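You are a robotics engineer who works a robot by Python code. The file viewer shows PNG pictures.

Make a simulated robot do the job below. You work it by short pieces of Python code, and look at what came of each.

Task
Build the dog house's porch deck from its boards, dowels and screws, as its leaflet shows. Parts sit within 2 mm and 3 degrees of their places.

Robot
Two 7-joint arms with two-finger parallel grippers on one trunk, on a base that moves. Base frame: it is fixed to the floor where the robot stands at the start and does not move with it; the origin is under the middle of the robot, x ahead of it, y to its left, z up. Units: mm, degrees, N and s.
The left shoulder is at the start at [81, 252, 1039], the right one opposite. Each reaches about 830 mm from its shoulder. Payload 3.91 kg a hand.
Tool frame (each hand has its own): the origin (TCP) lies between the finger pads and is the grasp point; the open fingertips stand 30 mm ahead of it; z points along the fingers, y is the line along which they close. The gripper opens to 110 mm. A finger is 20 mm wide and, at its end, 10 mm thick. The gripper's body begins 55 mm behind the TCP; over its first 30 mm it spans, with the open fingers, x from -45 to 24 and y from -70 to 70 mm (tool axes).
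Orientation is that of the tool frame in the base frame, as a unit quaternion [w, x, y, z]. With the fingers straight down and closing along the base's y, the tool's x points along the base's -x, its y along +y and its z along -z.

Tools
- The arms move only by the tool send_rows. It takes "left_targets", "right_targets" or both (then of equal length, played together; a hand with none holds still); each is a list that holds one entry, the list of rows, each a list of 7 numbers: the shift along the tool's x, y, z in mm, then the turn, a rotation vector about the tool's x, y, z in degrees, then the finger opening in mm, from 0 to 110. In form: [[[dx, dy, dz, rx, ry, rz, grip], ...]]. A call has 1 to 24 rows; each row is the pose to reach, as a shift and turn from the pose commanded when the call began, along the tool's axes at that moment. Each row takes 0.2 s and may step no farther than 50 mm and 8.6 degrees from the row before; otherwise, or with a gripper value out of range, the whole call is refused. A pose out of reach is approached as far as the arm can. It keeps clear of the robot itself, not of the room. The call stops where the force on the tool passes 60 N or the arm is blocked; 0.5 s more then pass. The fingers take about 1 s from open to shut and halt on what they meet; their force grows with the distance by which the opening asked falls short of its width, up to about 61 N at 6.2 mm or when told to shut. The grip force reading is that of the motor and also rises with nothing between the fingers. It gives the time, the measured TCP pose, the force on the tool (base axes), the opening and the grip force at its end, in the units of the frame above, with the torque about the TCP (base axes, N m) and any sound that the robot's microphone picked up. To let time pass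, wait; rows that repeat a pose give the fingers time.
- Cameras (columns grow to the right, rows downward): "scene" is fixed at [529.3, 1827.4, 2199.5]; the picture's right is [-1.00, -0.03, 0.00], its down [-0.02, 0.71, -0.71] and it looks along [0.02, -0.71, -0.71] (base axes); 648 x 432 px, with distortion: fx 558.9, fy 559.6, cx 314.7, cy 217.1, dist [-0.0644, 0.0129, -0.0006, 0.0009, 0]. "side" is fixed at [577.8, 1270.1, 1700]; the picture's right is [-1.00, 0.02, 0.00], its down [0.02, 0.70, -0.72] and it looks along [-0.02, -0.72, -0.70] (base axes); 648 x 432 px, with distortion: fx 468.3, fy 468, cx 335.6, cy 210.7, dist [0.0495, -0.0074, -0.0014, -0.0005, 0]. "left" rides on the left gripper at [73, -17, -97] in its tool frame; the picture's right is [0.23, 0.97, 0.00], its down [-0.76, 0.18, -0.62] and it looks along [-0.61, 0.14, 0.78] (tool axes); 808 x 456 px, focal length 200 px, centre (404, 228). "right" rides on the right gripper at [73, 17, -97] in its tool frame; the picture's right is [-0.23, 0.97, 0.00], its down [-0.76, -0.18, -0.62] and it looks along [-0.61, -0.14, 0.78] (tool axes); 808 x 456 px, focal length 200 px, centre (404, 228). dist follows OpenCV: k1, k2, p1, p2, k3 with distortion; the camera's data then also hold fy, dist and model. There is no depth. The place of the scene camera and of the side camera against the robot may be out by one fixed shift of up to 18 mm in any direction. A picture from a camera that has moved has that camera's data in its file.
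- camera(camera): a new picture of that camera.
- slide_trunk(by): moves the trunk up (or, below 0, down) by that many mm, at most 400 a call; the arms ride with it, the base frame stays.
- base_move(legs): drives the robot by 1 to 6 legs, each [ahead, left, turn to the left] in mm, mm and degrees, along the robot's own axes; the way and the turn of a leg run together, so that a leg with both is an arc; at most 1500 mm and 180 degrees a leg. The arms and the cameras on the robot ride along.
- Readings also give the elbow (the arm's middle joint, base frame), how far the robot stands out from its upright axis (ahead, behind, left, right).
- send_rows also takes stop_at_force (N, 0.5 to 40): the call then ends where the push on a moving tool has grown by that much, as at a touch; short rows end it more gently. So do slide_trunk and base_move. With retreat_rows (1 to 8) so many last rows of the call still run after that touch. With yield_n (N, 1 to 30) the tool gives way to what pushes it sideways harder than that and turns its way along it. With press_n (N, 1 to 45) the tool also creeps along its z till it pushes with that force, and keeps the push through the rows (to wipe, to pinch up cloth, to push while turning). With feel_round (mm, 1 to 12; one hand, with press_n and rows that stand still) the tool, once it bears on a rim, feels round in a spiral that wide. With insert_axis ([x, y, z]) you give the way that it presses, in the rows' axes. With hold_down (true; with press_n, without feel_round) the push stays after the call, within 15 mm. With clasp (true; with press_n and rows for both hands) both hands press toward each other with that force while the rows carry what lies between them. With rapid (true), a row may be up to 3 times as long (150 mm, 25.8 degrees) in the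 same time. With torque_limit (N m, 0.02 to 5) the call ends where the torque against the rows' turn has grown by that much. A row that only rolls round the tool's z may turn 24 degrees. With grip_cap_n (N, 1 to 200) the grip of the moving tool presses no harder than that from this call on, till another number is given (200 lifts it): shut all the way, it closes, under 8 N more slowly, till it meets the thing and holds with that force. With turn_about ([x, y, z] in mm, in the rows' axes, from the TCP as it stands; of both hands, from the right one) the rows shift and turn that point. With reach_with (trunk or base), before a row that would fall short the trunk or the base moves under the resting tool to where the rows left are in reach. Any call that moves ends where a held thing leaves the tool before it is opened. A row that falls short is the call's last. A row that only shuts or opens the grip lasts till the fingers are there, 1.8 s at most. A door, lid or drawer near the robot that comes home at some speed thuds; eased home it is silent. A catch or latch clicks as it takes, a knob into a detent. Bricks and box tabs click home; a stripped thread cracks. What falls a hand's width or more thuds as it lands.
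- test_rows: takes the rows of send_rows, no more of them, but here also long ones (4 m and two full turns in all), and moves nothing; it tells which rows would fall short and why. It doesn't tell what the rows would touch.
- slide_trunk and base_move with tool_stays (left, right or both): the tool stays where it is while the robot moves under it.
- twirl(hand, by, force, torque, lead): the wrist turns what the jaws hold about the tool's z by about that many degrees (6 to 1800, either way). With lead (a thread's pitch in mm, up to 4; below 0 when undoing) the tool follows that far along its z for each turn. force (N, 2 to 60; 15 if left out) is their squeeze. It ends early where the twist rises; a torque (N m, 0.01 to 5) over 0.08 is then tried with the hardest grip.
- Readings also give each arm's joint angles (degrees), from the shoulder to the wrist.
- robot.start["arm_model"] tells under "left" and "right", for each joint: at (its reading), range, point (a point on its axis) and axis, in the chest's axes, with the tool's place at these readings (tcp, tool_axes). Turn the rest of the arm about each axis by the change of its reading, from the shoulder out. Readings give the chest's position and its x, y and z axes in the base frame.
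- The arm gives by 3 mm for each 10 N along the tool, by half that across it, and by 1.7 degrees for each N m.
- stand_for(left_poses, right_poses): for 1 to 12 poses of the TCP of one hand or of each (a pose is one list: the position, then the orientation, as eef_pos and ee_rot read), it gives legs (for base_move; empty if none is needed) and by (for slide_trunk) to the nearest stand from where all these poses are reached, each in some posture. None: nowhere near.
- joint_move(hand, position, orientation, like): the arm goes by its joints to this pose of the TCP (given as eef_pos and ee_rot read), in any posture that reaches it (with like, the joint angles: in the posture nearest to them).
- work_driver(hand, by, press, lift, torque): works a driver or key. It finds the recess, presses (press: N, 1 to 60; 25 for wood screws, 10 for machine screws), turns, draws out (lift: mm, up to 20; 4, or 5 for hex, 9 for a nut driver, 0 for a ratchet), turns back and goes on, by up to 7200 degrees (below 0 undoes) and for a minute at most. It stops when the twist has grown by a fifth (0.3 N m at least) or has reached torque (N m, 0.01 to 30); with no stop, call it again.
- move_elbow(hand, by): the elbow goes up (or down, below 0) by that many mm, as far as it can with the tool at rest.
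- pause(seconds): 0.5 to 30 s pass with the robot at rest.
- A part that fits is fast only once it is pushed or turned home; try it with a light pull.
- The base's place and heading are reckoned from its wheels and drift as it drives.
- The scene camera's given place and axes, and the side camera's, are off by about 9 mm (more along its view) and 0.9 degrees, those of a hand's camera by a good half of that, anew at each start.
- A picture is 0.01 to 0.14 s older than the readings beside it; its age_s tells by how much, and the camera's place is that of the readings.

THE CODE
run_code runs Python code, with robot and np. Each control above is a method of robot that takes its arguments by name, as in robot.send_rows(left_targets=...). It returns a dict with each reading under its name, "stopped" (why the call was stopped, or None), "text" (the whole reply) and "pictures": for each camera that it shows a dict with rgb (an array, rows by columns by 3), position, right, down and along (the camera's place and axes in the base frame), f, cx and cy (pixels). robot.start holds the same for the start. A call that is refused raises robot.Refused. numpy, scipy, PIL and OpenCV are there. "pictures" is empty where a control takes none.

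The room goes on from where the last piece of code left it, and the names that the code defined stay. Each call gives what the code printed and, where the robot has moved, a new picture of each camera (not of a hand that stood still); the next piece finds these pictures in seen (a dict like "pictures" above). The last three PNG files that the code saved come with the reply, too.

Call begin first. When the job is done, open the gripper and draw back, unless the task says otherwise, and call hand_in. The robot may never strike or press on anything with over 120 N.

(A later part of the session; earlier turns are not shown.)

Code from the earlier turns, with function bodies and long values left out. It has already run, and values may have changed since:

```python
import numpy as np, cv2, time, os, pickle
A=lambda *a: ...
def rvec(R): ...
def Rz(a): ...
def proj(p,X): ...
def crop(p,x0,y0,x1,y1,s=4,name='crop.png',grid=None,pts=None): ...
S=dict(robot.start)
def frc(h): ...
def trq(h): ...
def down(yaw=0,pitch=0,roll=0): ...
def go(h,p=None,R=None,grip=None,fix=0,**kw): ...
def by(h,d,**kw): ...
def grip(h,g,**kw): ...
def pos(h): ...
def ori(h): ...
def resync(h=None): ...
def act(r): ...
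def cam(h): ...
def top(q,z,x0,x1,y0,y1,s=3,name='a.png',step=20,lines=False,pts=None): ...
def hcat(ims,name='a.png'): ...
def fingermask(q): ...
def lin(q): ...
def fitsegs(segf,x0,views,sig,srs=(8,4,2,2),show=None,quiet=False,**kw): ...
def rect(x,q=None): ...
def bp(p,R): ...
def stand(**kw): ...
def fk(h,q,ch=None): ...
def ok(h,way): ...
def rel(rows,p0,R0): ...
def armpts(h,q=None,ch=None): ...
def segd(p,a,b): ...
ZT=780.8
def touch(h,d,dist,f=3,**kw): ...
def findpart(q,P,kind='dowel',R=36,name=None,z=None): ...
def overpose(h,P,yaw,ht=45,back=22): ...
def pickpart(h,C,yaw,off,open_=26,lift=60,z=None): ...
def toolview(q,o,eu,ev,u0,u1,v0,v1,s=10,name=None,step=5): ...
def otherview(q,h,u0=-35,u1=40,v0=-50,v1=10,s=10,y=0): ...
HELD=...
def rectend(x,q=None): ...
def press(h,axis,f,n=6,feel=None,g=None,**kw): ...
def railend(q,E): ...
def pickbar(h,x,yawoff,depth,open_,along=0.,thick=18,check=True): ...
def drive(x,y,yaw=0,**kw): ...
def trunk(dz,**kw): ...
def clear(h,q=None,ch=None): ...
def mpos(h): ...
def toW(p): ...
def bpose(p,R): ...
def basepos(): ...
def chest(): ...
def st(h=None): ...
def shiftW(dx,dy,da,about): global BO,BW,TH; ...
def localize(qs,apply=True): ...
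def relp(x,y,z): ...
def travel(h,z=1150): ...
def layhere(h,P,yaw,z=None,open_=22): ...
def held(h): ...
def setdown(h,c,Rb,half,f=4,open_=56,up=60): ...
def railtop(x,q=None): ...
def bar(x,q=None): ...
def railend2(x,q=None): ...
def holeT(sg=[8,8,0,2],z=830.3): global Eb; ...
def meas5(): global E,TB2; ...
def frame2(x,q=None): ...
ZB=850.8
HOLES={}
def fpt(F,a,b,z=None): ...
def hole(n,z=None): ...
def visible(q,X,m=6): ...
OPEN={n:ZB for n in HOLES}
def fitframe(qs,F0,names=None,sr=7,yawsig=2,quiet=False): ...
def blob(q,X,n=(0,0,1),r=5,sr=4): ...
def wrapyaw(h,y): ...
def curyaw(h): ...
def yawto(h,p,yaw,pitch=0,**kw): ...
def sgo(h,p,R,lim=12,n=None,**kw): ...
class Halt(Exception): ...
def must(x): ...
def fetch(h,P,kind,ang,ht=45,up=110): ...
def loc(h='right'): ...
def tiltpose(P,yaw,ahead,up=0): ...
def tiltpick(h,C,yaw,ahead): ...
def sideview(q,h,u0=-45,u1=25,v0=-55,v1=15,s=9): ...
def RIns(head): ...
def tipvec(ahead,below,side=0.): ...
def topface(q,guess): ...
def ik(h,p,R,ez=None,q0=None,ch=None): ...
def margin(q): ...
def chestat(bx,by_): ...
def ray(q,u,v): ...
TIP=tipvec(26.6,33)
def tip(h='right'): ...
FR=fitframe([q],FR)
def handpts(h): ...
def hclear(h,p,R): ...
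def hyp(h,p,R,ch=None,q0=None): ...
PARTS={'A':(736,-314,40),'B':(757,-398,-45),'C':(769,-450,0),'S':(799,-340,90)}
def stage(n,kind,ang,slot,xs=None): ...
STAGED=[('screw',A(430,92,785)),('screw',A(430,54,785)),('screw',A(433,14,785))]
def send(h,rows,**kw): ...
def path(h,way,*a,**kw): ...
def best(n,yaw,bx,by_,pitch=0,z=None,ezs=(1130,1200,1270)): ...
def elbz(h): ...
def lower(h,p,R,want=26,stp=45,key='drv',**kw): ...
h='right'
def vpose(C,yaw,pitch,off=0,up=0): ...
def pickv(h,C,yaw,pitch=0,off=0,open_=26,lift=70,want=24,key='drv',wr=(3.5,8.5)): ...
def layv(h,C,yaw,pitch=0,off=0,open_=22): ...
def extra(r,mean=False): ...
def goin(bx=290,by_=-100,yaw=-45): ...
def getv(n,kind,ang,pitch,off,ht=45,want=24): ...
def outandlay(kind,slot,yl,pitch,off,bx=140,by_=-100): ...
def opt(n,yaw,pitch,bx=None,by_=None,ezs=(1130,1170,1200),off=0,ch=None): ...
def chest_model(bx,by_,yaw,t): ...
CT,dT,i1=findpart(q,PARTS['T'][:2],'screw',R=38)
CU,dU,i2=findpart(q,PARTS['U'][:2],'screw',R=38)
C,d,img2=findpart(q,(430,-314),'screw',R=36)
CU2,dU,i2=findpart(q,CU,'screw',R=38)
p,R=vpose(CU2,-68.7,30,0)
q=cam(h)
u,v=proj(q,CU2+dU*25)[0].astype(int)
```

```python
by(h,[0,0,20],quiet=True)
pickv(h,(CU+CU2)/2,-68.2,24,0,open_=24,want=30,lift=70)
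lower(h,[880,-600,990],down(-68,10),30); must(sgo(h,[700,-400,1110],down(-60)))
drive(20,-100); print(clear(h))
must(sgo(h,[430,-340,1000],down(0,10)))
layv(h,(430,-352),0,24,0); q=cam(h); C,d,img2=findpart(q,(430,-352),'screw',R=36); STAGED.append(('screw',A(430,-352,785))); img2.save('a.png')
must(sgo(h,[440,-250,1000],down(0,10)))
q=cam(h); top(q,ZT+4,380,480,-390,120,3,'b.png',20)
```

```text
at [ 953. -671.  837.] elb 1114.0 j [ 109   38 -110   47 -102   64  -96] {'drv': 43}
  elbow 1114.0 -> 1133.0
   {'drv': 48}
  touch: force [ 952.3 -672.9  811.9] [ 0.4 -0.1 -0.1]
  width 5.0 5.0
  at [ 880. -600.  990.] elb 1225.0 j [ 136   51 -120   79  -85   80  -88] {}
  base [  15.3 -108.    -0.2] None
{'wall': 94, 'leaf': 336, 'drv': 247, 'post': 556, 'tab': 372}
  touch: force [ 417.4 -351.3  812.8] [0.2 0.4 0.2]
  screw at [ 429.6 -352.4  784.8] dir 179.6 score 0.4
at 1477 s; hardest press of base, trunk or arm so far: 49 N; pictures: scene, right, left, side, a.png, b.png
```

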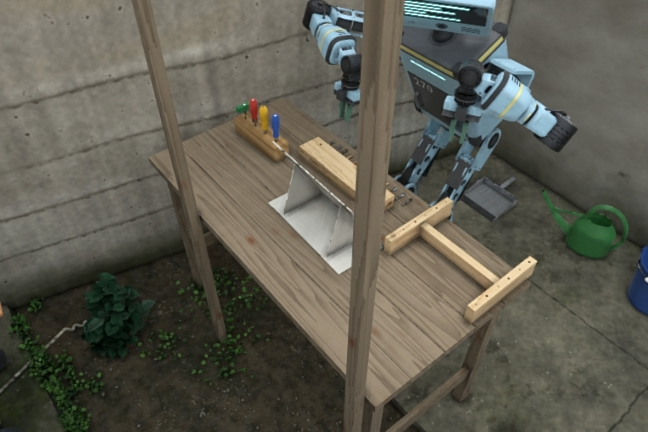

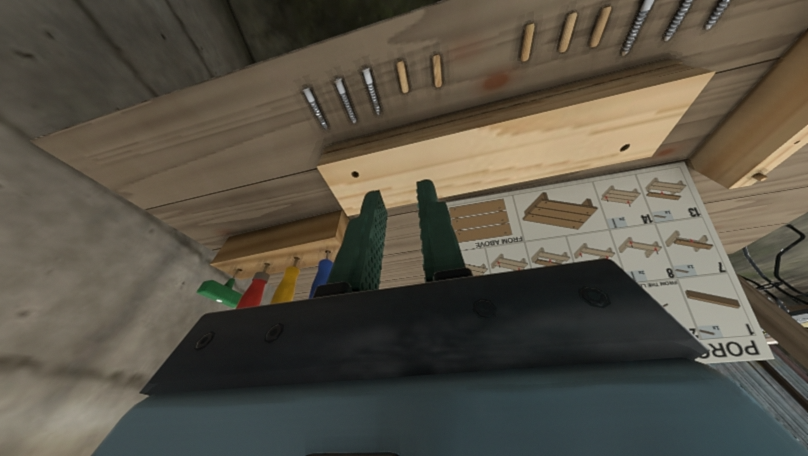

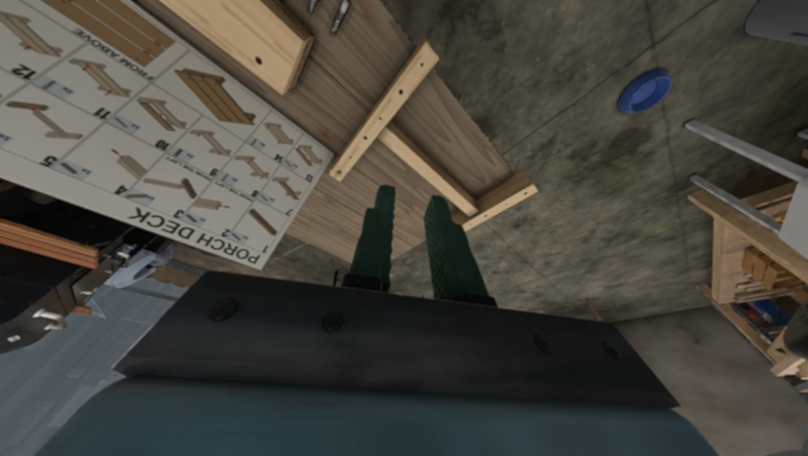

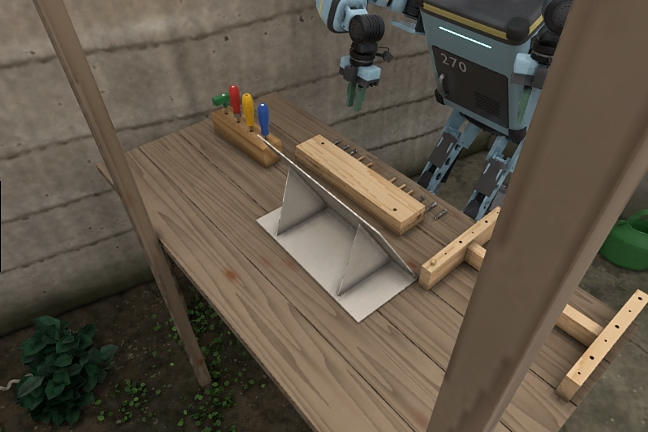

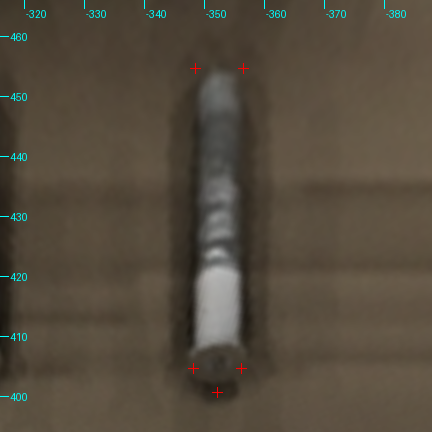

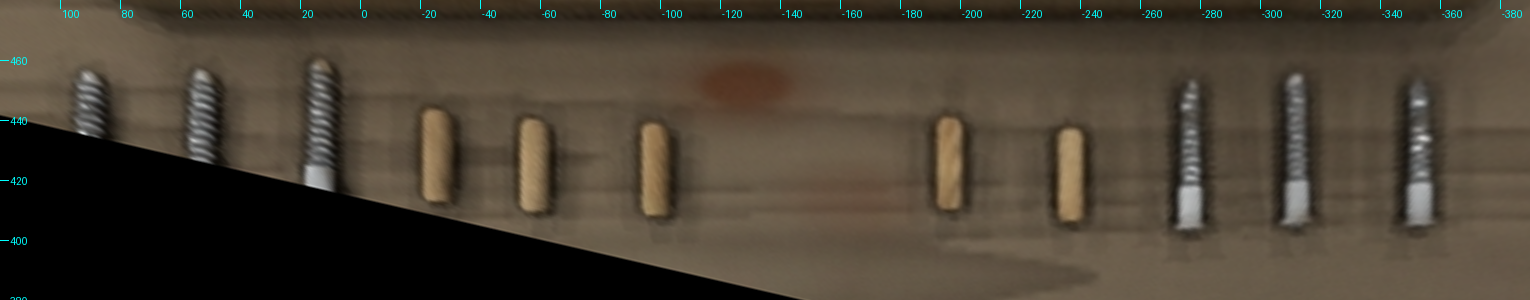

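```python
ql=cam('left'); d=ray(ql,645,90); print('bowl',(ql['position']+d*(30-ql['position'][2])/d[2]).round())
def insopt(H,bx,by_,heads=(45,60,75,90),ezs=(1020,1080),TP=None):
    ch=chestat(bx,by_); o=[]
    for hd in heads:
        R=RIns(hd); p=H-R@(TIP if TP is None else TP)
        for ez in ezs:
            qj,e=ik('right',p,R,ez=ez,ch=ch,q0=[98,39,-82,97,-107,27,0]); c=clear('right',qj,ch); k=min(c,key=c.get)
            o.append('%d/%d: j6 %d j4 %d m%d e%.0f %s%d'%(hd,ez,qj[5],qj[3],margin(qj),e,k[0],c[k]))
    print(bx,by_,' | '.join(o))
for bx,by_ in ((-20,400),(0,450),(-40,480)): insopt(hole('D1L'),bx,by_)
drive(-7,100); 
def takepart(kind,idx=None):
    h='right'; c=[i for i,(k,C) in enumerate(STAGED) if k==kind]; i=max(c,key=lambda i:STAGED[i][1][1]) if idx is None else idx; P=STAGED[i][1]
    p,R=overpose(h,A(P[0],P[1],ZT),0,60)
    must(yawto(h,p+[0,0,100],0,grip=44)); must(sgo(h,p,R,fix=1)); q=cam(h)
    C,d,img=findpart(q,P,kind,R=28 if kind=='dowel' else 36); a=np.degrees(np.arctan2(d[1],d[0])); a=(a+90)%180-90
    must(abs(a)<12 and np.linalg.norm((C-P)[:2])<14)
    must(sgo(h,[C[0]-25,C[1],pos(h)[2]],down(a,15)))
    q2=tiltpick(h,C,a,17.5 if kind=='dowel' else 25); STAGED.pop(i)
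    by(h,[0,0,80],quiet=True); return img
takepart('dowel').save('a.png')
q=cam(h); crop(q,340,140,460,240,8,'b.png')
```

```text
bowl [-226. 1203.   30.]
-20 400 45/1020: j6 38 j4 81 m4 e0 t95 | 45/1080: j6 34 j4 81 m2 e0 t95 | 60/1020: j6 25 j4 76 m30 e0 t95 | 60/1080: j6 16 j4 76 m25 e0 t95 | 75/1020: j6 28 j4 65 m29 e0 t95 | 75/1080: j6 16 j4 65 m28 e0 t95 | 90/1020: j6 48 j4 46 m21 e0 t95 | 90/1080: j6 38 j4 46 m21 e0 t95
0 450 45/1020: j6 41 j4 93 m2 e0 t95 | 45/1080: j6 37 j4 93 m-1 e0 t95 | 60/1020: j6 26 j4 88 m29 e0 t95 | 60/1080: j6 18 j4 88 m16 e0 t95 | 75/1020: j6 27 j4 78 m39 e0 t95 | 75/1080: j6 14 j4 78 m38 e0 t95 | 90/1020: j6 43 j4 63 m34 e0 t95 | 90/1080: j6 34 j4 63 m33 e0 t95
-40 480 45/1020: j6 34 j4 88 m9 e0 t95 | 45/1080: j6 29 j4 88 m2 e0 t95 | 60/1020: j6 24 j4 81 m41 e0 t95 | 60/1080: j6 12 j4 81 m40 e0 t95 | 75/1020: j6 32 j4 69 m39 e0 t95 | 75/1080: j6 20 j4 69 m38 e0 t95 | 90/1020: j6 53 j4 50 m31 e0 t95 | 90/1080: j6 43 j4 50 m31 e0 t95
  base [ -3.9 102.9   0.3] None
  dowel at [428.4 -25.2 784.8] dir 180.0 score 0.93
  touch: force [410.7 -26.4 811.3] [-1.  -0.5  0.5]
  ahead 17.9 side 0.9 dz 0.2
  width 6.0 6.0
at 1493 s; hardest press of base, trunk or arm so far: 49 N; pictures: scene, right, left, side, a.png, b.png
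```

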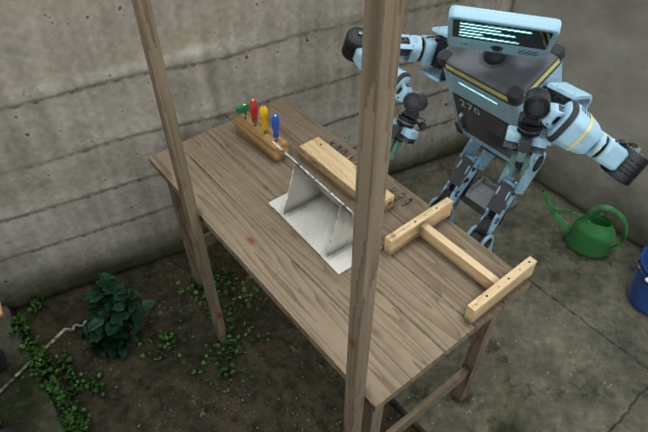

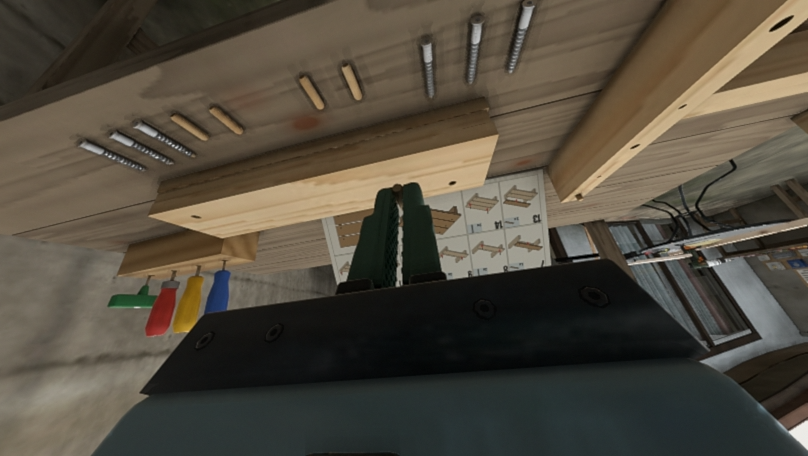

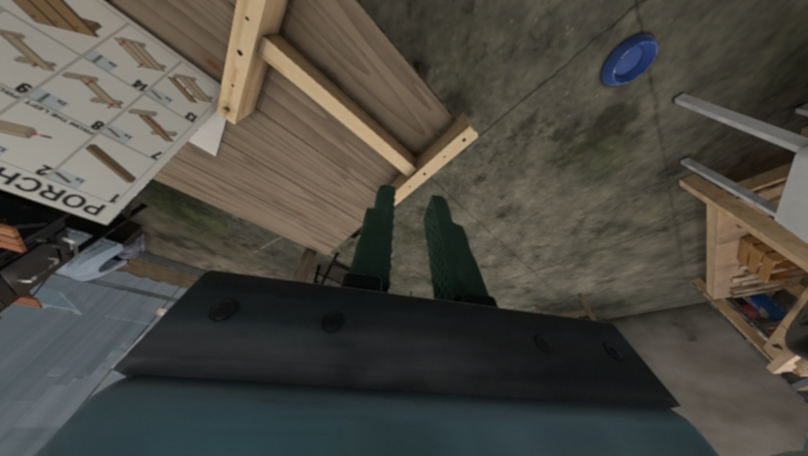

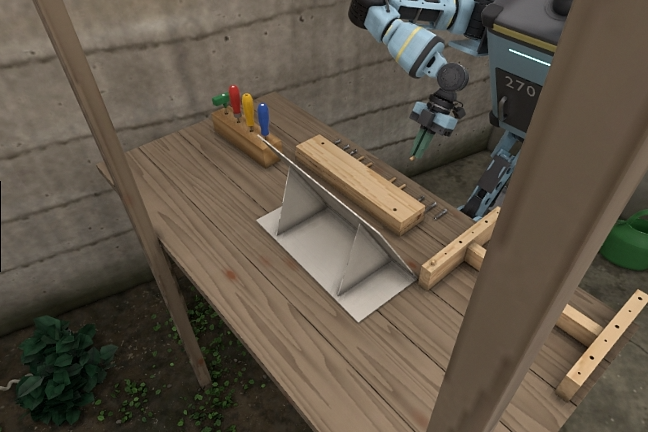

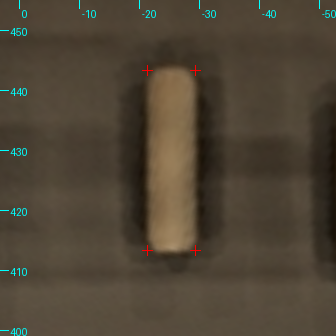

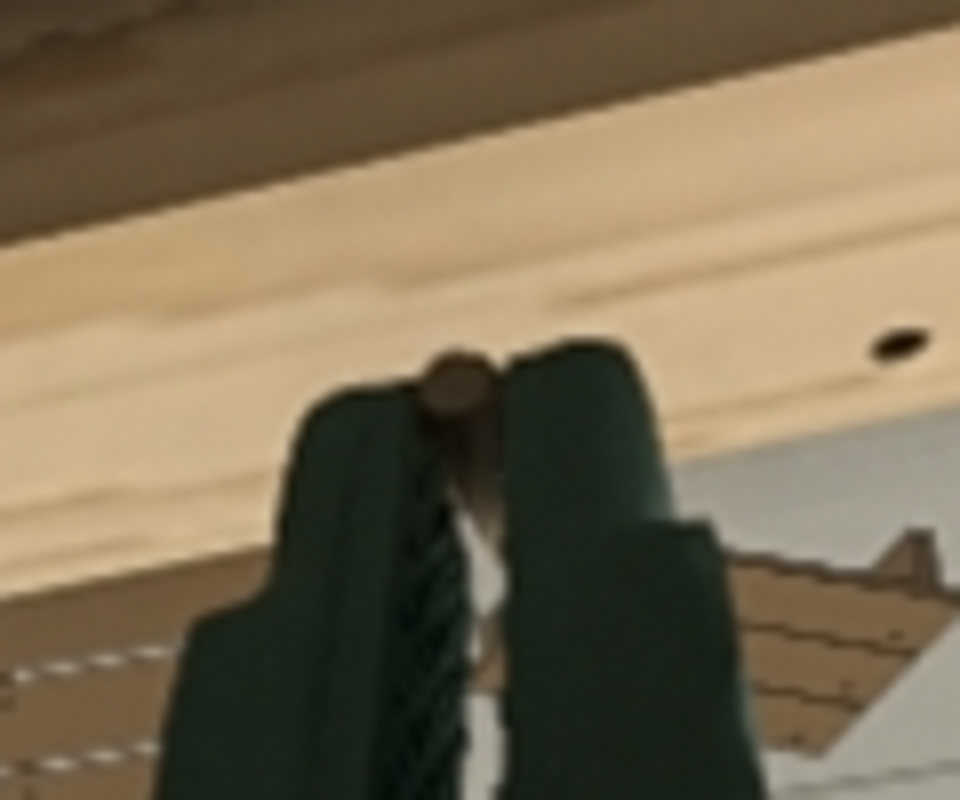

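```python
def toins(H,head,zs=975):
    h='right'; R=RIns(head); dv=Rz(head)@A(1,0,0); p=H+[0,0,12]-dv*38-R@TIP
    must(sgo(h,[p[0]-20,p[1]-20,max(zs,p[2]+70)],down(-80,0)))
    must(sgo(h,p+[0,0,60],down(head-180,-35))); must(sgo(h,p+[0,0,30],R)); go(h,p,R,fix=1,quiet=True,hold=4)
def seehole(n,r=None):
    global FR
    q=cam('right'); X=hole(n,OPEN[n]); P,dia,uv=blob(q,X,r=r or HOLES[n][2],sr=8); F=fitframe([q],A(FR)+A(*(P-X)[:2],0))
    print('  hole',n,P.round(1),'dia',round(float(dia),1),'from fit',fpt(F,*HOLES[n][:2]).round(1),'was',X.round(1))
    top(q,OPEN[n],P[0]-25,P[0]+25,P[1]-25,P[1]+25,10,'a.png',10,pts=[P]); FR=F; return P
must(sgo(h,relp(420,-150,1020),down(-40,10)))
drive(-10,510); loc('left')
TIP=tipvec(26.0,33,0.5)
toins(hole('D1L'),60); H=seehole('D1L'); st(h)
```

```text
base [ -1.  508.8  -0.6] None
  localize: too few 0
  frame [502.65 395.7    0.3 ] S1L(-0.1,0.0) D2L(0.1,-0.0)
  hole D1L [581.6 572.1 850.8] dia 7.3 from fit [581.7 572.1 850.8] was [580.8 573.8 850.8]
R p [549.2 519.1 895.6] z [ 0.428  0.754 -0.499] y [ 0.868 -0.496 -0.004] w 6.0 F [-0.5 -0.9  0.3] T [ 0.01  0.01 -0.01] j [  98   32  -95  100 -130   21   26] elb [ 338.  105. 1056.]
at 1509 s; hardest press of base, trunk or arm so far: 49 N; pictures: scene, right, left, side, a.png
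```

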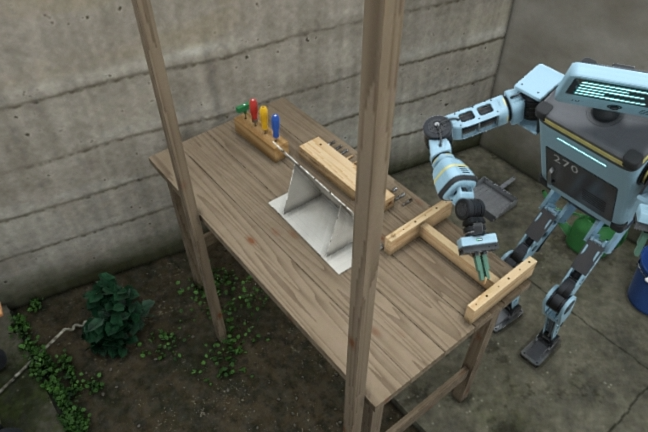

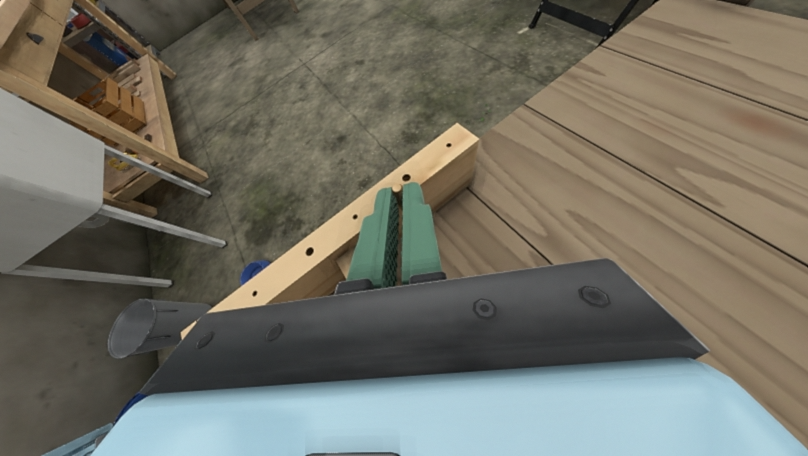

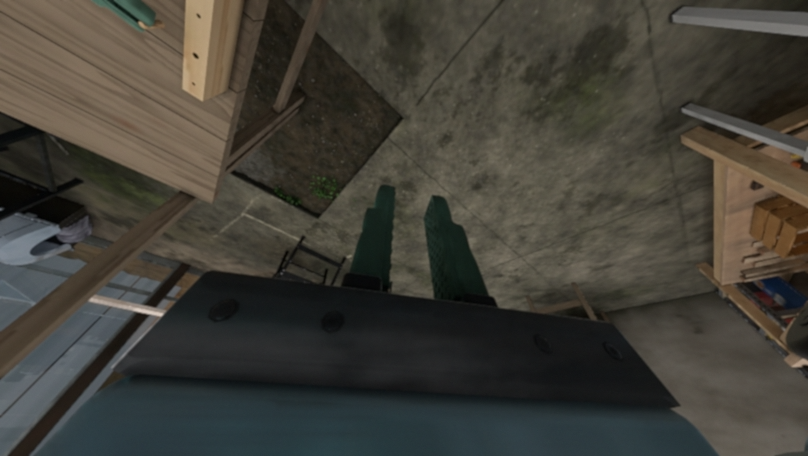

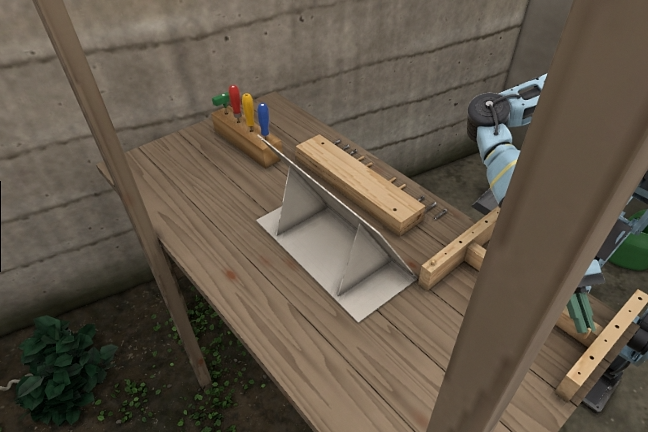

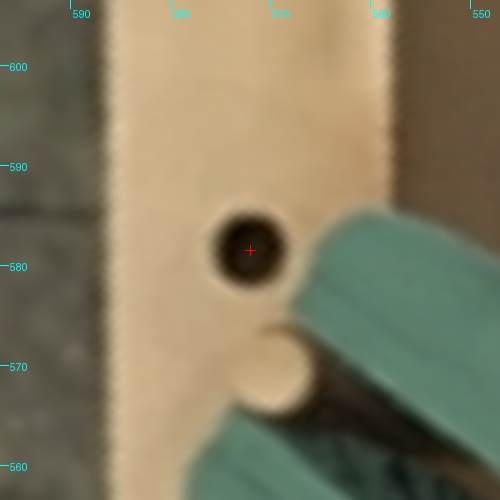

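```python
def centre(h,T,R,n=3,tol=0.45):
    "bring the measured tip to T"
    go(h,T-R@TIP,R,step=10,fix=1,quiet=True,hold=3)
    for i in range(n):
        e=T-tip(h)
        if np.linalg.norm(e[:2])<tol: break
        go(h,pos(h)+e,R,quiet=True,hold=2)
def feelin(H,R,deep=7.,fmax=13,offs=((0,0),(1.3,0),(-1.3,0),(0,1.3),(0,-1.3),(1.6,1.6),(-1.6,-1.6),(1.6,-1.6),(-1.6,1.6)),rim=2.2,stp=1.5,h='right'):
    for o in offs:
        T=H+A(o[0],o[1],2.5); centre(h,T,R); log=[]; f0=frc(h)
        for i in range(14):
            e=T-tip(h); e[2]=0; dep=H[2]-tip(h)[2]
            by(h,A(0,0,-stp)+(e*0.5 if dep<0.5 else 0),quiet=True,hold=2); t=tip(h); F=frc(h); dep=H[2]-t[2]
            log.append('(%.1f,%.1f) d%.1f F%.0f,%.0f,%.0f'%(t[0]-H[0],t[1]-H[1],dep,*F))
            if dep>=deep or F[2]>fmax or (F[2]>6 and dep<rim): break
        print('  try',o,' ; '.join(log))
        if dep>=rim+1.5: return True
        by(h,[0,0,6],quiet=True)
    return False
R=RIns(60); okk=feelin(H,R); print(okk)
q=cam(h); crop(q,300,120,500,280,5,'a.png')
```

```text
try (0, 0) (0.7,-0.2) d-1.4 F1,-0,-1 ; (0.3,0.2) d0.5 F-0,0,0 ; (-0.5,-0.4) d2.7 F0,-1,-1 ; (-0.7,0.3) d3.5 F-0,1,0 ; (-0.5,-0.1) d3.7 F2,2,2 ; (-0.5,-0.1) d3.9 F1,1,3 ; (-0.1,0.0) d5.1 F3,3,4 ; (-0.4,-0.0) d6.0 F2,2,8 ; (-1.4,0.5) d6.7 F3,3,9 ; (1.0,0.3) d7.2 F3,2,10
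True
at 1520 s; hardest press of base, trunk or arm so far: 49 N; pictures: scene, right, side, a.png
```

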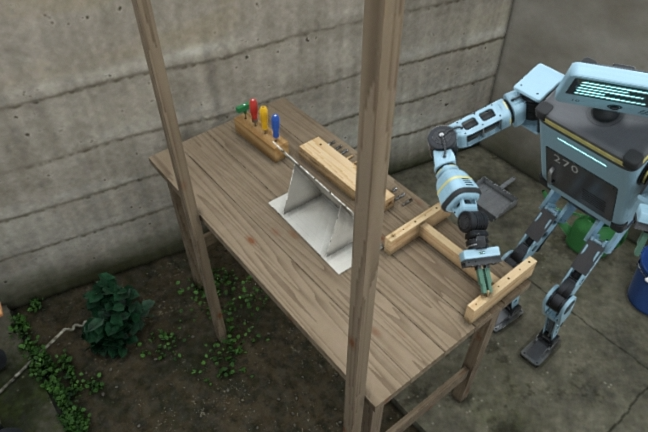

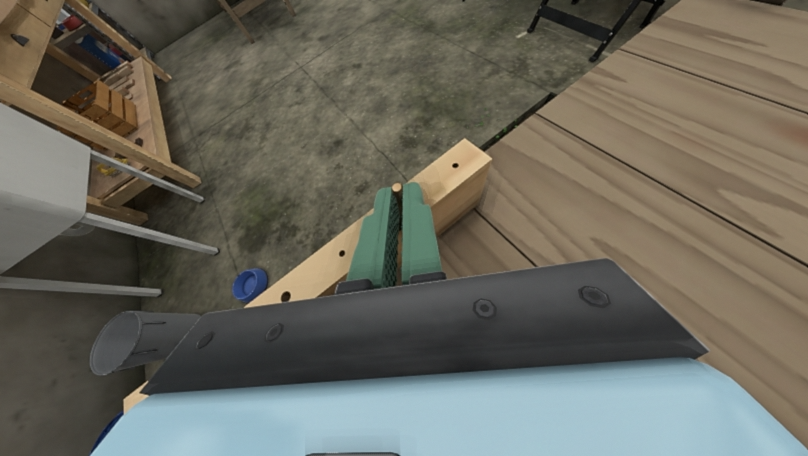

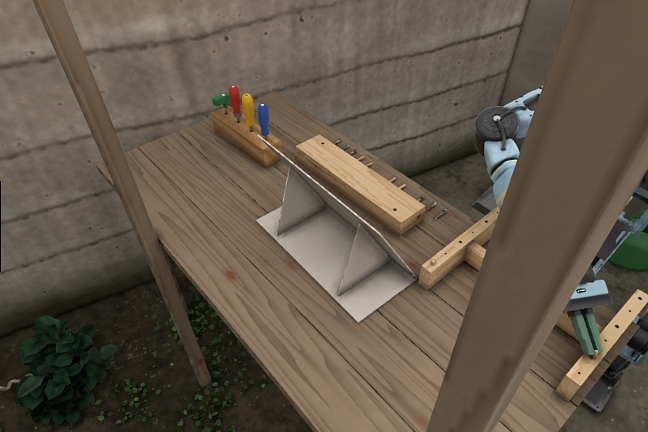

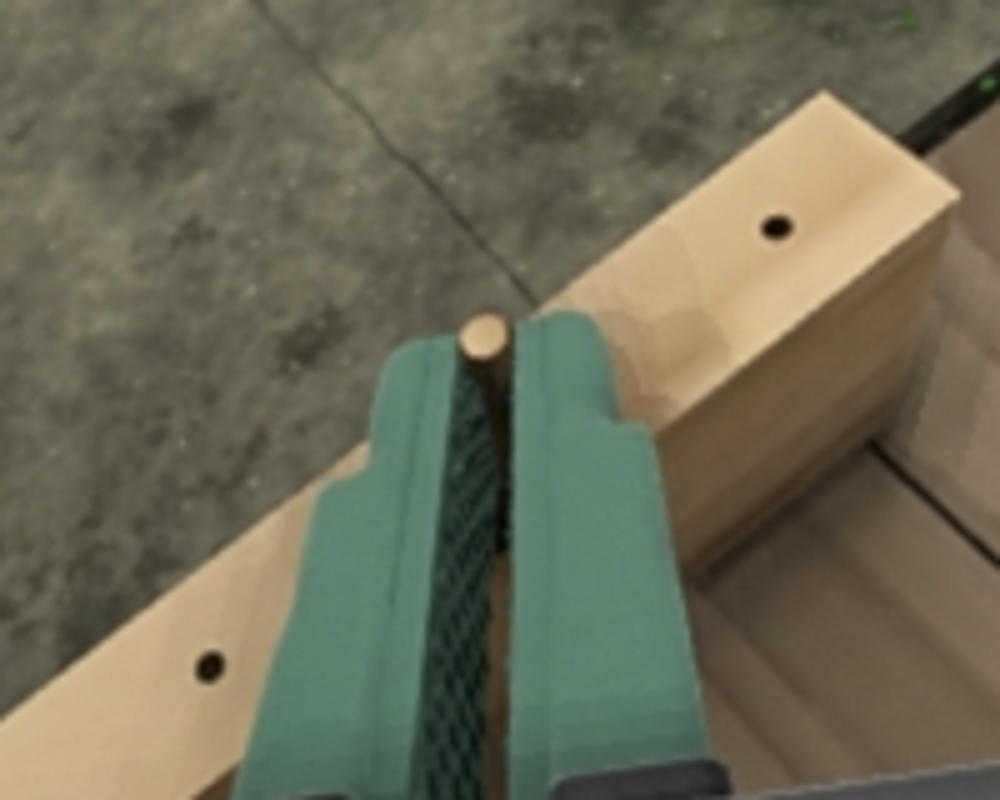

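```python
def letgo(h='right',up=3.5,open_=24):
    by(h,[0,0,up],quiet=True,hold=1); w=S[h+'_width']
    send(h,[[0,0,0,0,0,0,float(g)] for g in (w+0.5,w+3.5,w+3.5,w+3.5,w+7,w+7,open_,open_)])
    by(h,-ori(h)[:,2]*30+A(0,0,15),step=10,quiet=True)
def presshome(H,yaw,h='right',fmax=50,start=28):
    must(sgo(h,pos(h)+[0,0,35],down(yaw,-35),grip=0)); Rv=down(yaw,0)
    must(sgo(h,[H[0],H[1],H[2]+29.5+45],Rv,fix=1)); go(h,[H[0],H[1],H[2]+29.5+start],Rv,fix=2,step=8,quiet=True)
    r=touch(h,[0,0,-1],10,4); must(r['stopped']); pr=lambda: round(mpos(h)[2]-29.5-H[2],1); log=[pr()]
    for f in (30,45,45): send(h,[[0,0,0,0,0,0,0]]*8,press_n=f); log.append((pr(),round(frc(h)[2])))
    resync(h)
    for i in range(12):
        by(h,[0,0,-(4 if frc(h)[2]<36 else 1.5)],quiet=True,hold=1); log.append((pr(),round(frc(h)[2])))
        if frc(h)[2]>fmax: break
    send(h,[[0,0,0,0,0,0,0]]*6,press_n=1); resync(h); print('  home',log,'relaxed',pr(),pos(h).round(1))
    by(h,[0,0,45],step=15,quiet=True)
Hin=tip(h).copy(); Hin[2]=ZB; letgo(); q=cam(h); i1=crop(q,320,100,480,260,4,None)
presshome((H+Hin)/2,-120); OPEN.pop('D1L'); q=cam(h); hcat([i1,crop(q,320,100,480,260,4,None)],'a.png')
```

```text
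touch: force [581.2 572.4 904.7] [-0.2 -0.2 -0.4]
  home [np.float64(24.4), (np.float64(15.1), 28), (np.float64(8.8), 45), (np.float64(8.8), 47), (np.float64(8.8), 46), (np.float64(8.8), 51)] relaxed 10.2 [580.5 571.2 890.5]
at 1540 s; hardest press of base, trunk or arm so far: 49 N; pictures: scene, right, side, a.png
```

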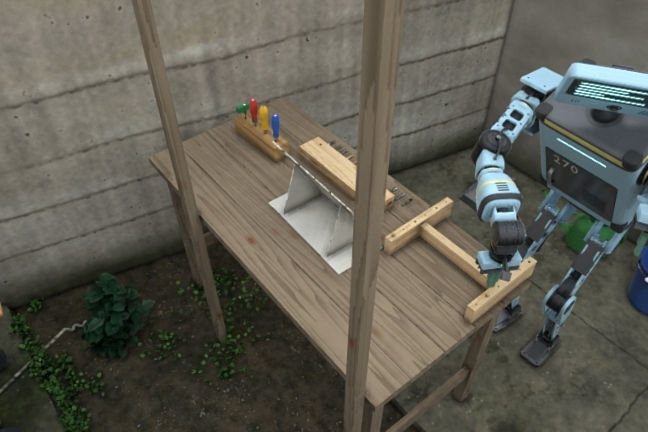

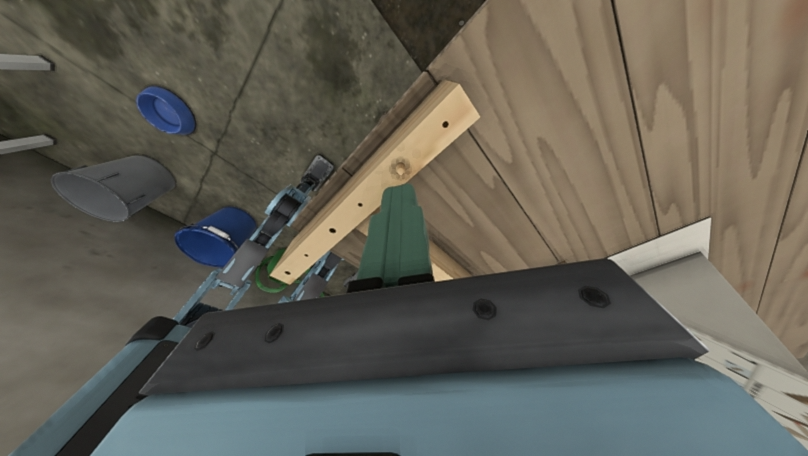

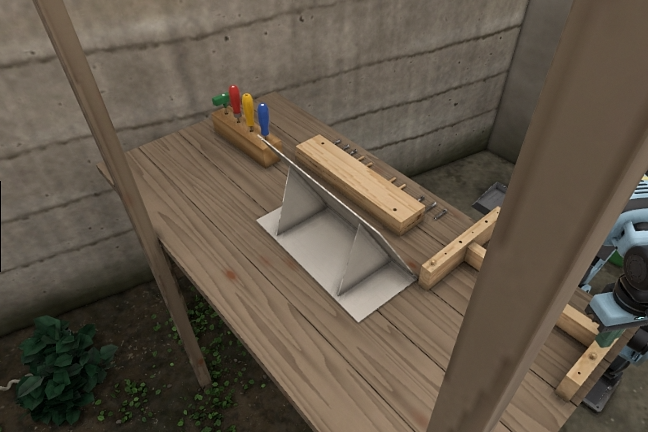

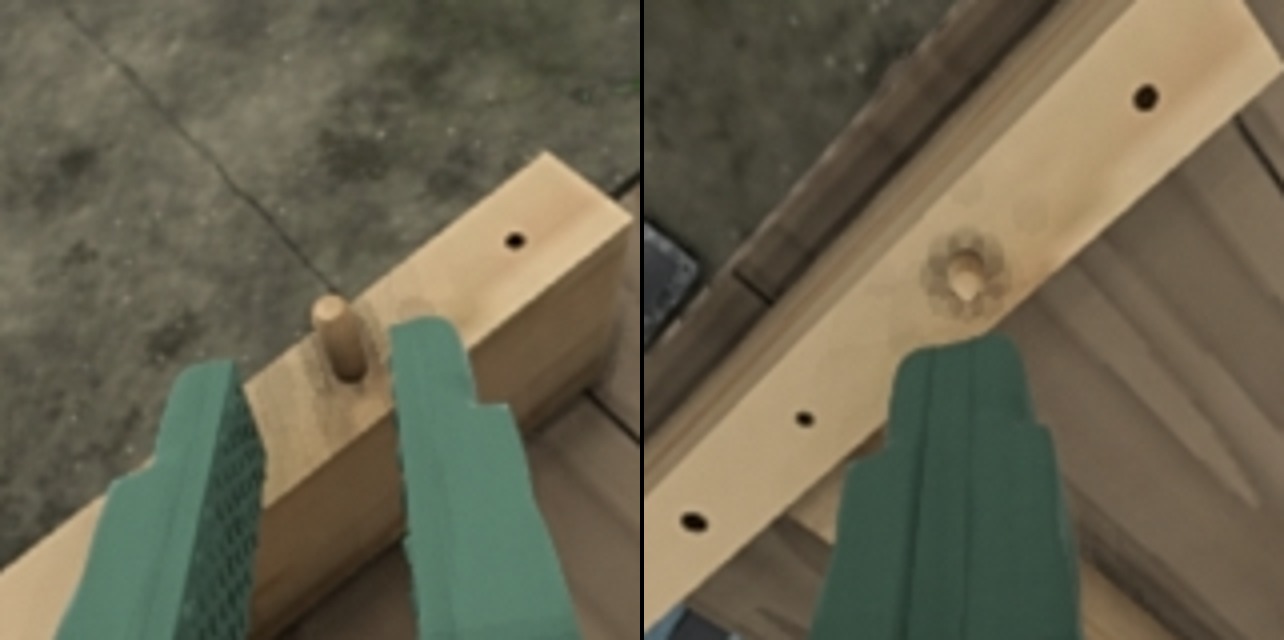

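```python
must(sgo(h,relp(480,-200,1040),down(-90,0),grip=110))
drive(20,90); loc('left')
qs=[]
for yy in (-30,-148,-300):
    must(sgo(h,[526,yy,960],down(-90,0),fix=1)); qs.append(cam(h))
B0=fitsegs(rect,[526,-148,834.8,90,440,95],qs,[6,6,0,2,0,0],show='a.png')
B0b=fitsegs(rect,B0,qs,[6,6,3,2,0,0])
for a,b in ((176,-24),(-176,24)):
    X=A(B0[:3])+Rz(B0[3])@A(a,b,0)
    for q in qs:
        if visible(q,X): P,dia,_=blob(q,X,r=4.5,sr=5); print(a,b,(P-X).round(1),dia)
```

```text
  base [15.9 92.1 -0.5] None
  localize n 54 shift [-2.17 -1.22 -0.21  0.44] med 0.06
fit [ 526.32 -147.62  834.8    90.02  440.     95.  ] n 261 med 0.21 inl 1.0
fit [ 526.37 -147.7   835.58   90.02  440.     95.  ] n 261 med 0.15 inl 1.0
176 -24 [-0.  0.  0.] 10.266935
-176 24 [ 0.2 -0.3  0. ] 9.189063
-176 24 [ 0.2 -0.   0. ] 10.008701
at 1558 s; hardest press of base, trunk or arm so far: 49 N; pictures: scene, right, left, side, a.png
```

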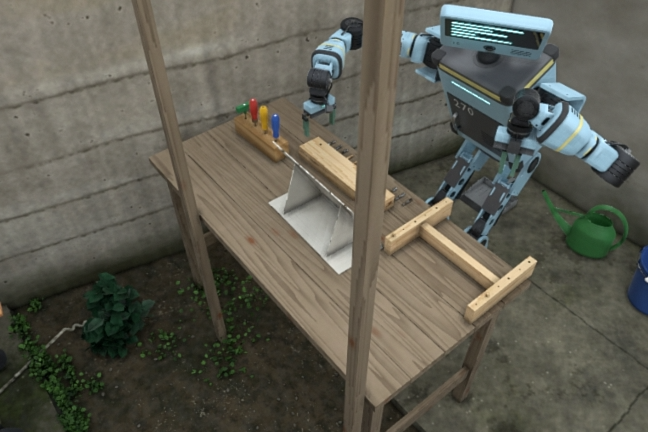

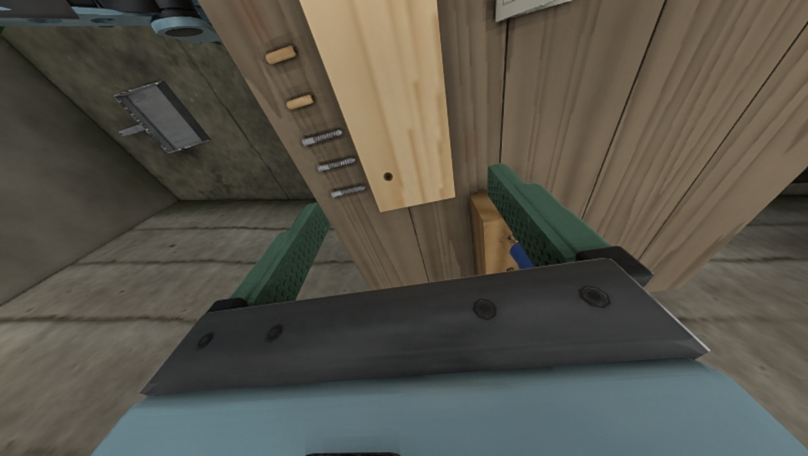

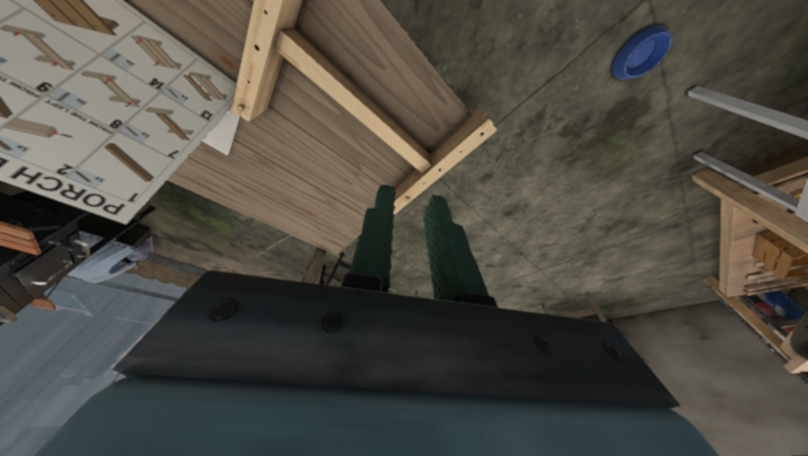

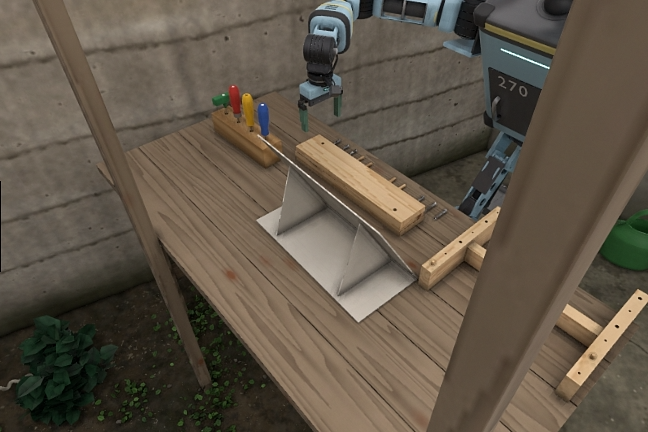

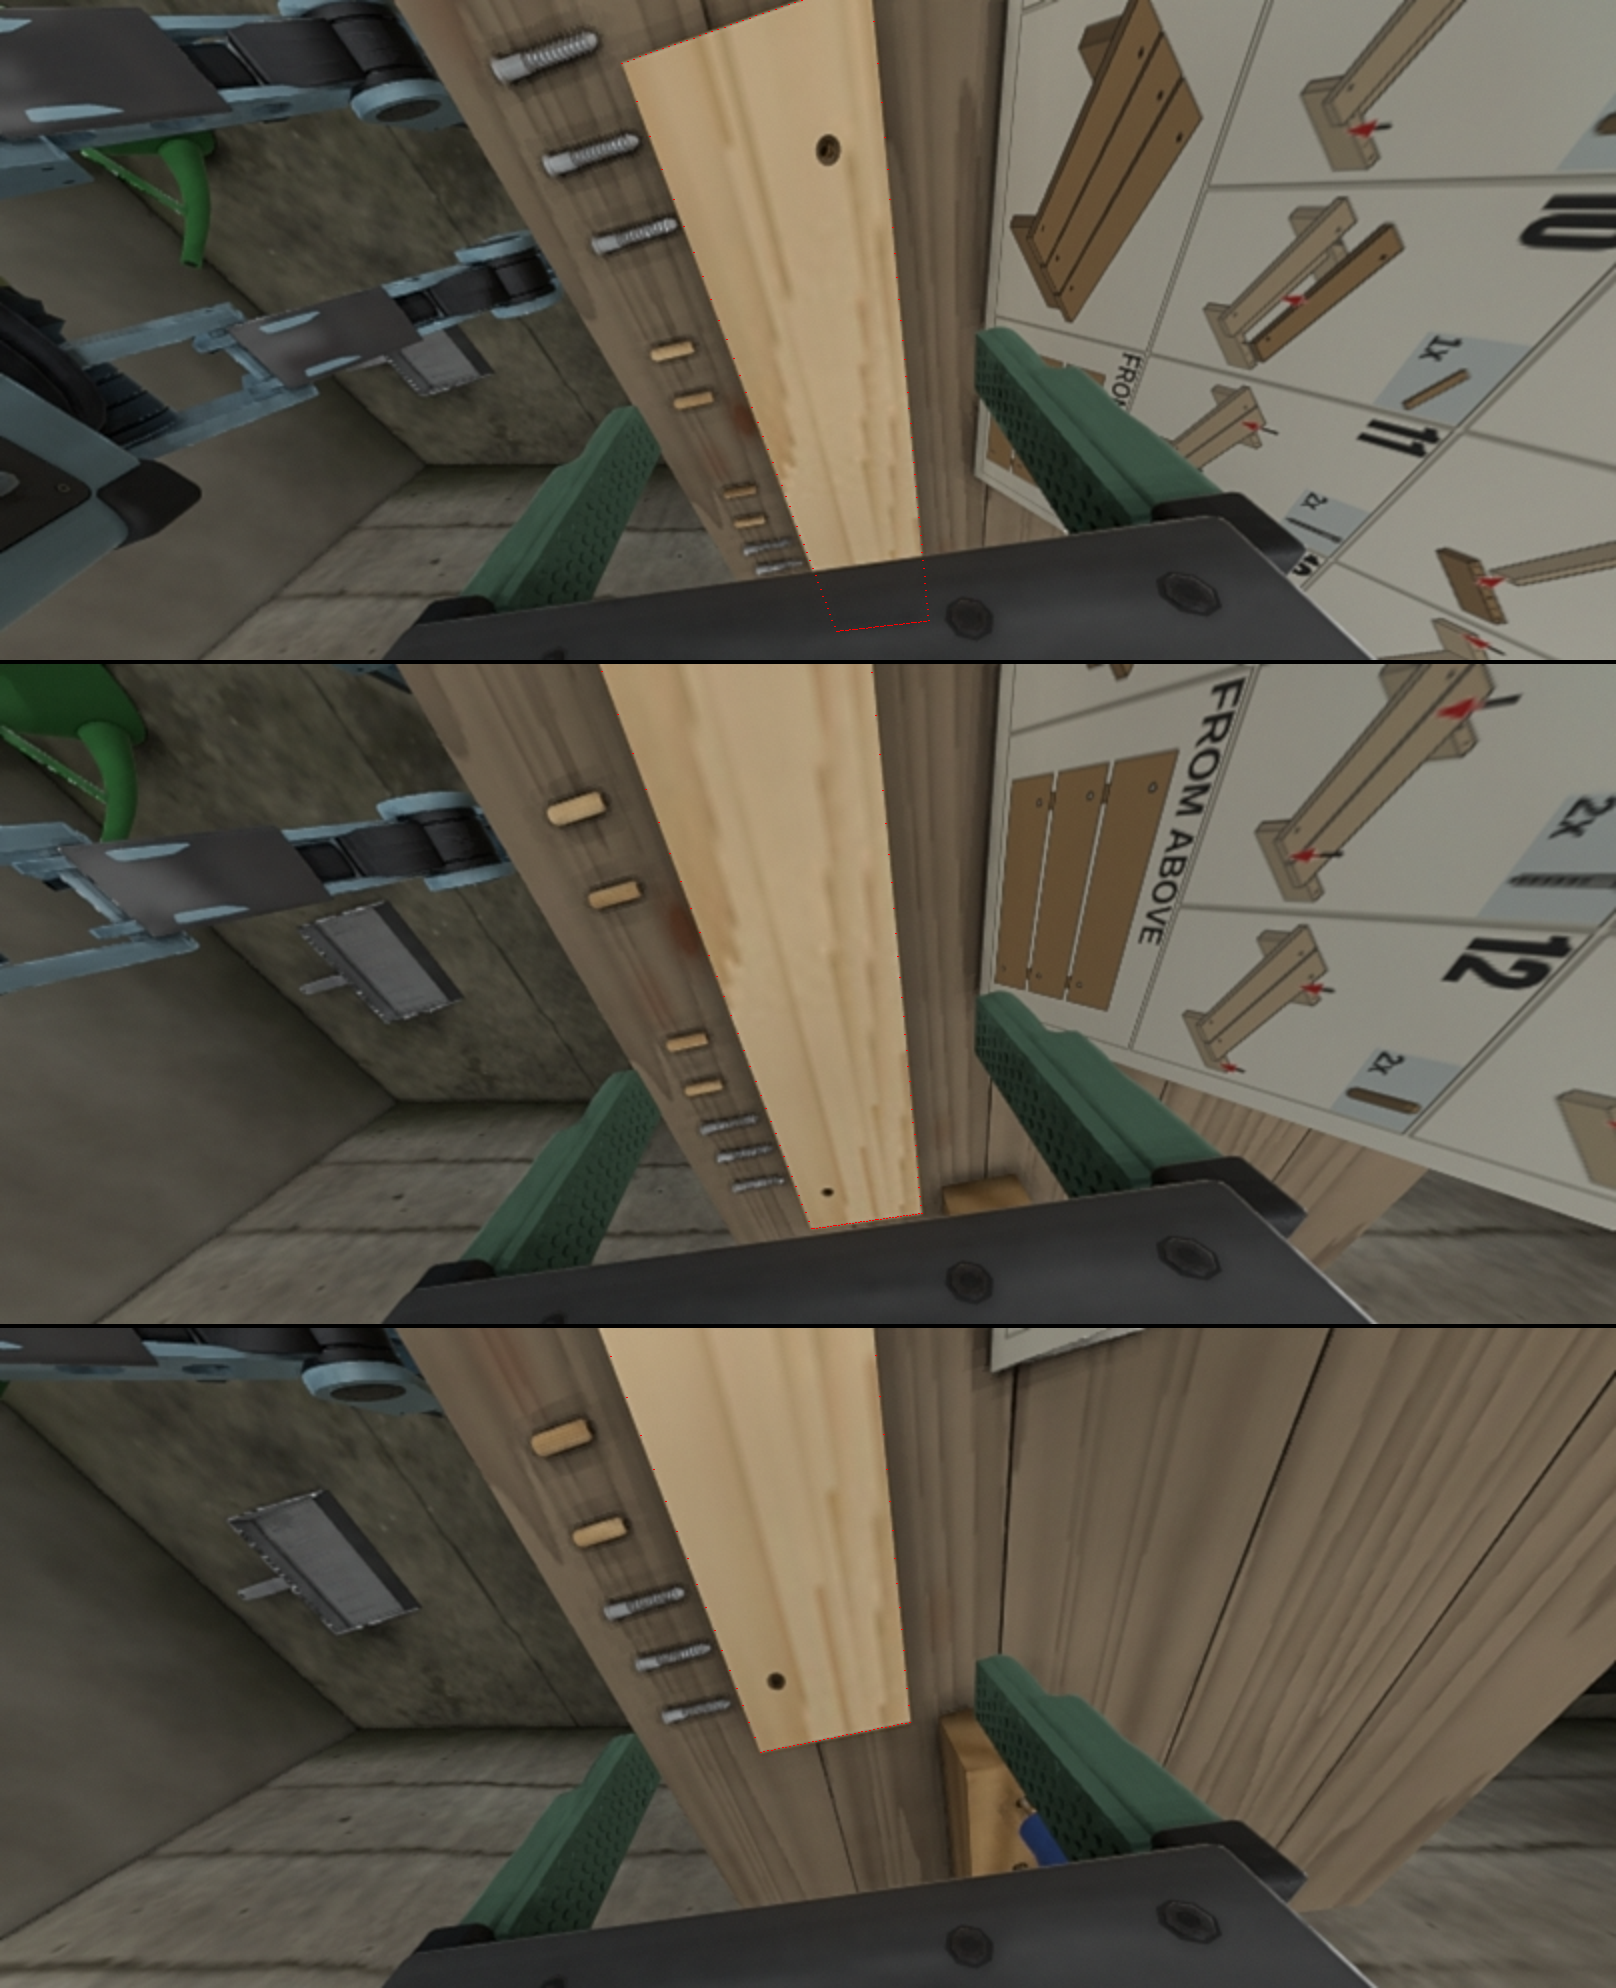

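```python
def takeboard(B,depth):
    h='right'; R=down(B[3]-180); c=A(B[:3])
    must(sgo(h,c+[0,0,29.5+30],R,grip=60,fix=1)); go(h,c+[0,0,29.5+5],R,step=6,fix=1,quiet=True)
    must(touch(h,[0,0,-1],10,2.5)['stopped']); zt=mpos(h)[2]; print('  top',round(zt-29.5,1))
    go(h,[c[0],c[1],zt+6],R,grip=110,fix=1,quiet=True,hold=4); q=cam(h)
    x2=fitsegs(rect,B,[q],[6,0,0,2,0,0]); must(abs(x2[0]-B[0])<2.5 and abs(x2[3]-B[3])<1)
    R=down(x2[3]-180); g=A(x2[0],c[1],zt-depth); go(h,g+[0,0,depth+2],R,fix=1,quiet=True); r=go(h,g,R,step=2.5,stop_at_force=4,quiet=True); must(not r['stopped'])
    go(h,g,R,fix=2,quiet=True); print('  before',(mpos(h)-g).round(1),rvec(R.T@ori(h)).round(2))
    grip(h,0); q=cam(h); gp,gR=q['tp'],q['tR']; print('  after',(gp-g).round(1),rvec(R.T@gR).round(2),'w',S[h+'_width'],frc(h).round(1),trq(h).round(2))
    x3=fitsegs(rect,x2,[q],[6,0,0,2,0,0]); x3[2]=zt-29.5
    HELD[h]=(gR.T@(A(x3[:3])-gp),gR.T@Rz(x3[3])); print('  held',HELD[h][0].round(1),rvec(down(-90).T@Rz(90)@HELD[h][1].T).round(2))
    by(h,[0,0,6],step=2,quiet=True,hold=3); print('  lifted w',S[h+'_width'],frc(h).round(1),trq(h).round(2))
takeboard(B0,6)
r=act(robot.pause(seconds=2)); print(S['right_width'],frc(h),trq(h))
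q=cam(h); crop(q,150,60,660,310,3,'a.png')
```

```text
off by [0.2 0.3 3.3] 0.4
  touch: force [ 524.9 -147.7  864.5] [-1.2  0.7  0. ]
  top 835.0
fit [ 526.39 -147.62  834.8    90.05  440.     95.  ] n 53 med 0.05 inl 1.0
  before [1.7 0.2 1.6] [0.   0.   0.04]
  after [0.5 0.  0.6] [-0.04 -0.01 -0.18] w 94.4 [ 0.3 -0.7  0.1] [0.02 0.01 0.02]
fit [ 526.93 -147.62  834.8    89.91  440.     95.  ] n 38 med 0.16 inl 1.0
  held [-0.  -0.  24.1] [-0.04 -0.01 -0.32]
  lifted w 94.4 [-0.5 -0.6 -4. ] [0.03 0.04 0.  ]
94.4 [ 0.14  0.15 -3.5 ] [ 0.02 -0.01  0.02]
at 1572 s; hardest press of base, trunk or arm so far: 49 N; pictures: scene, right, side, a.png
```

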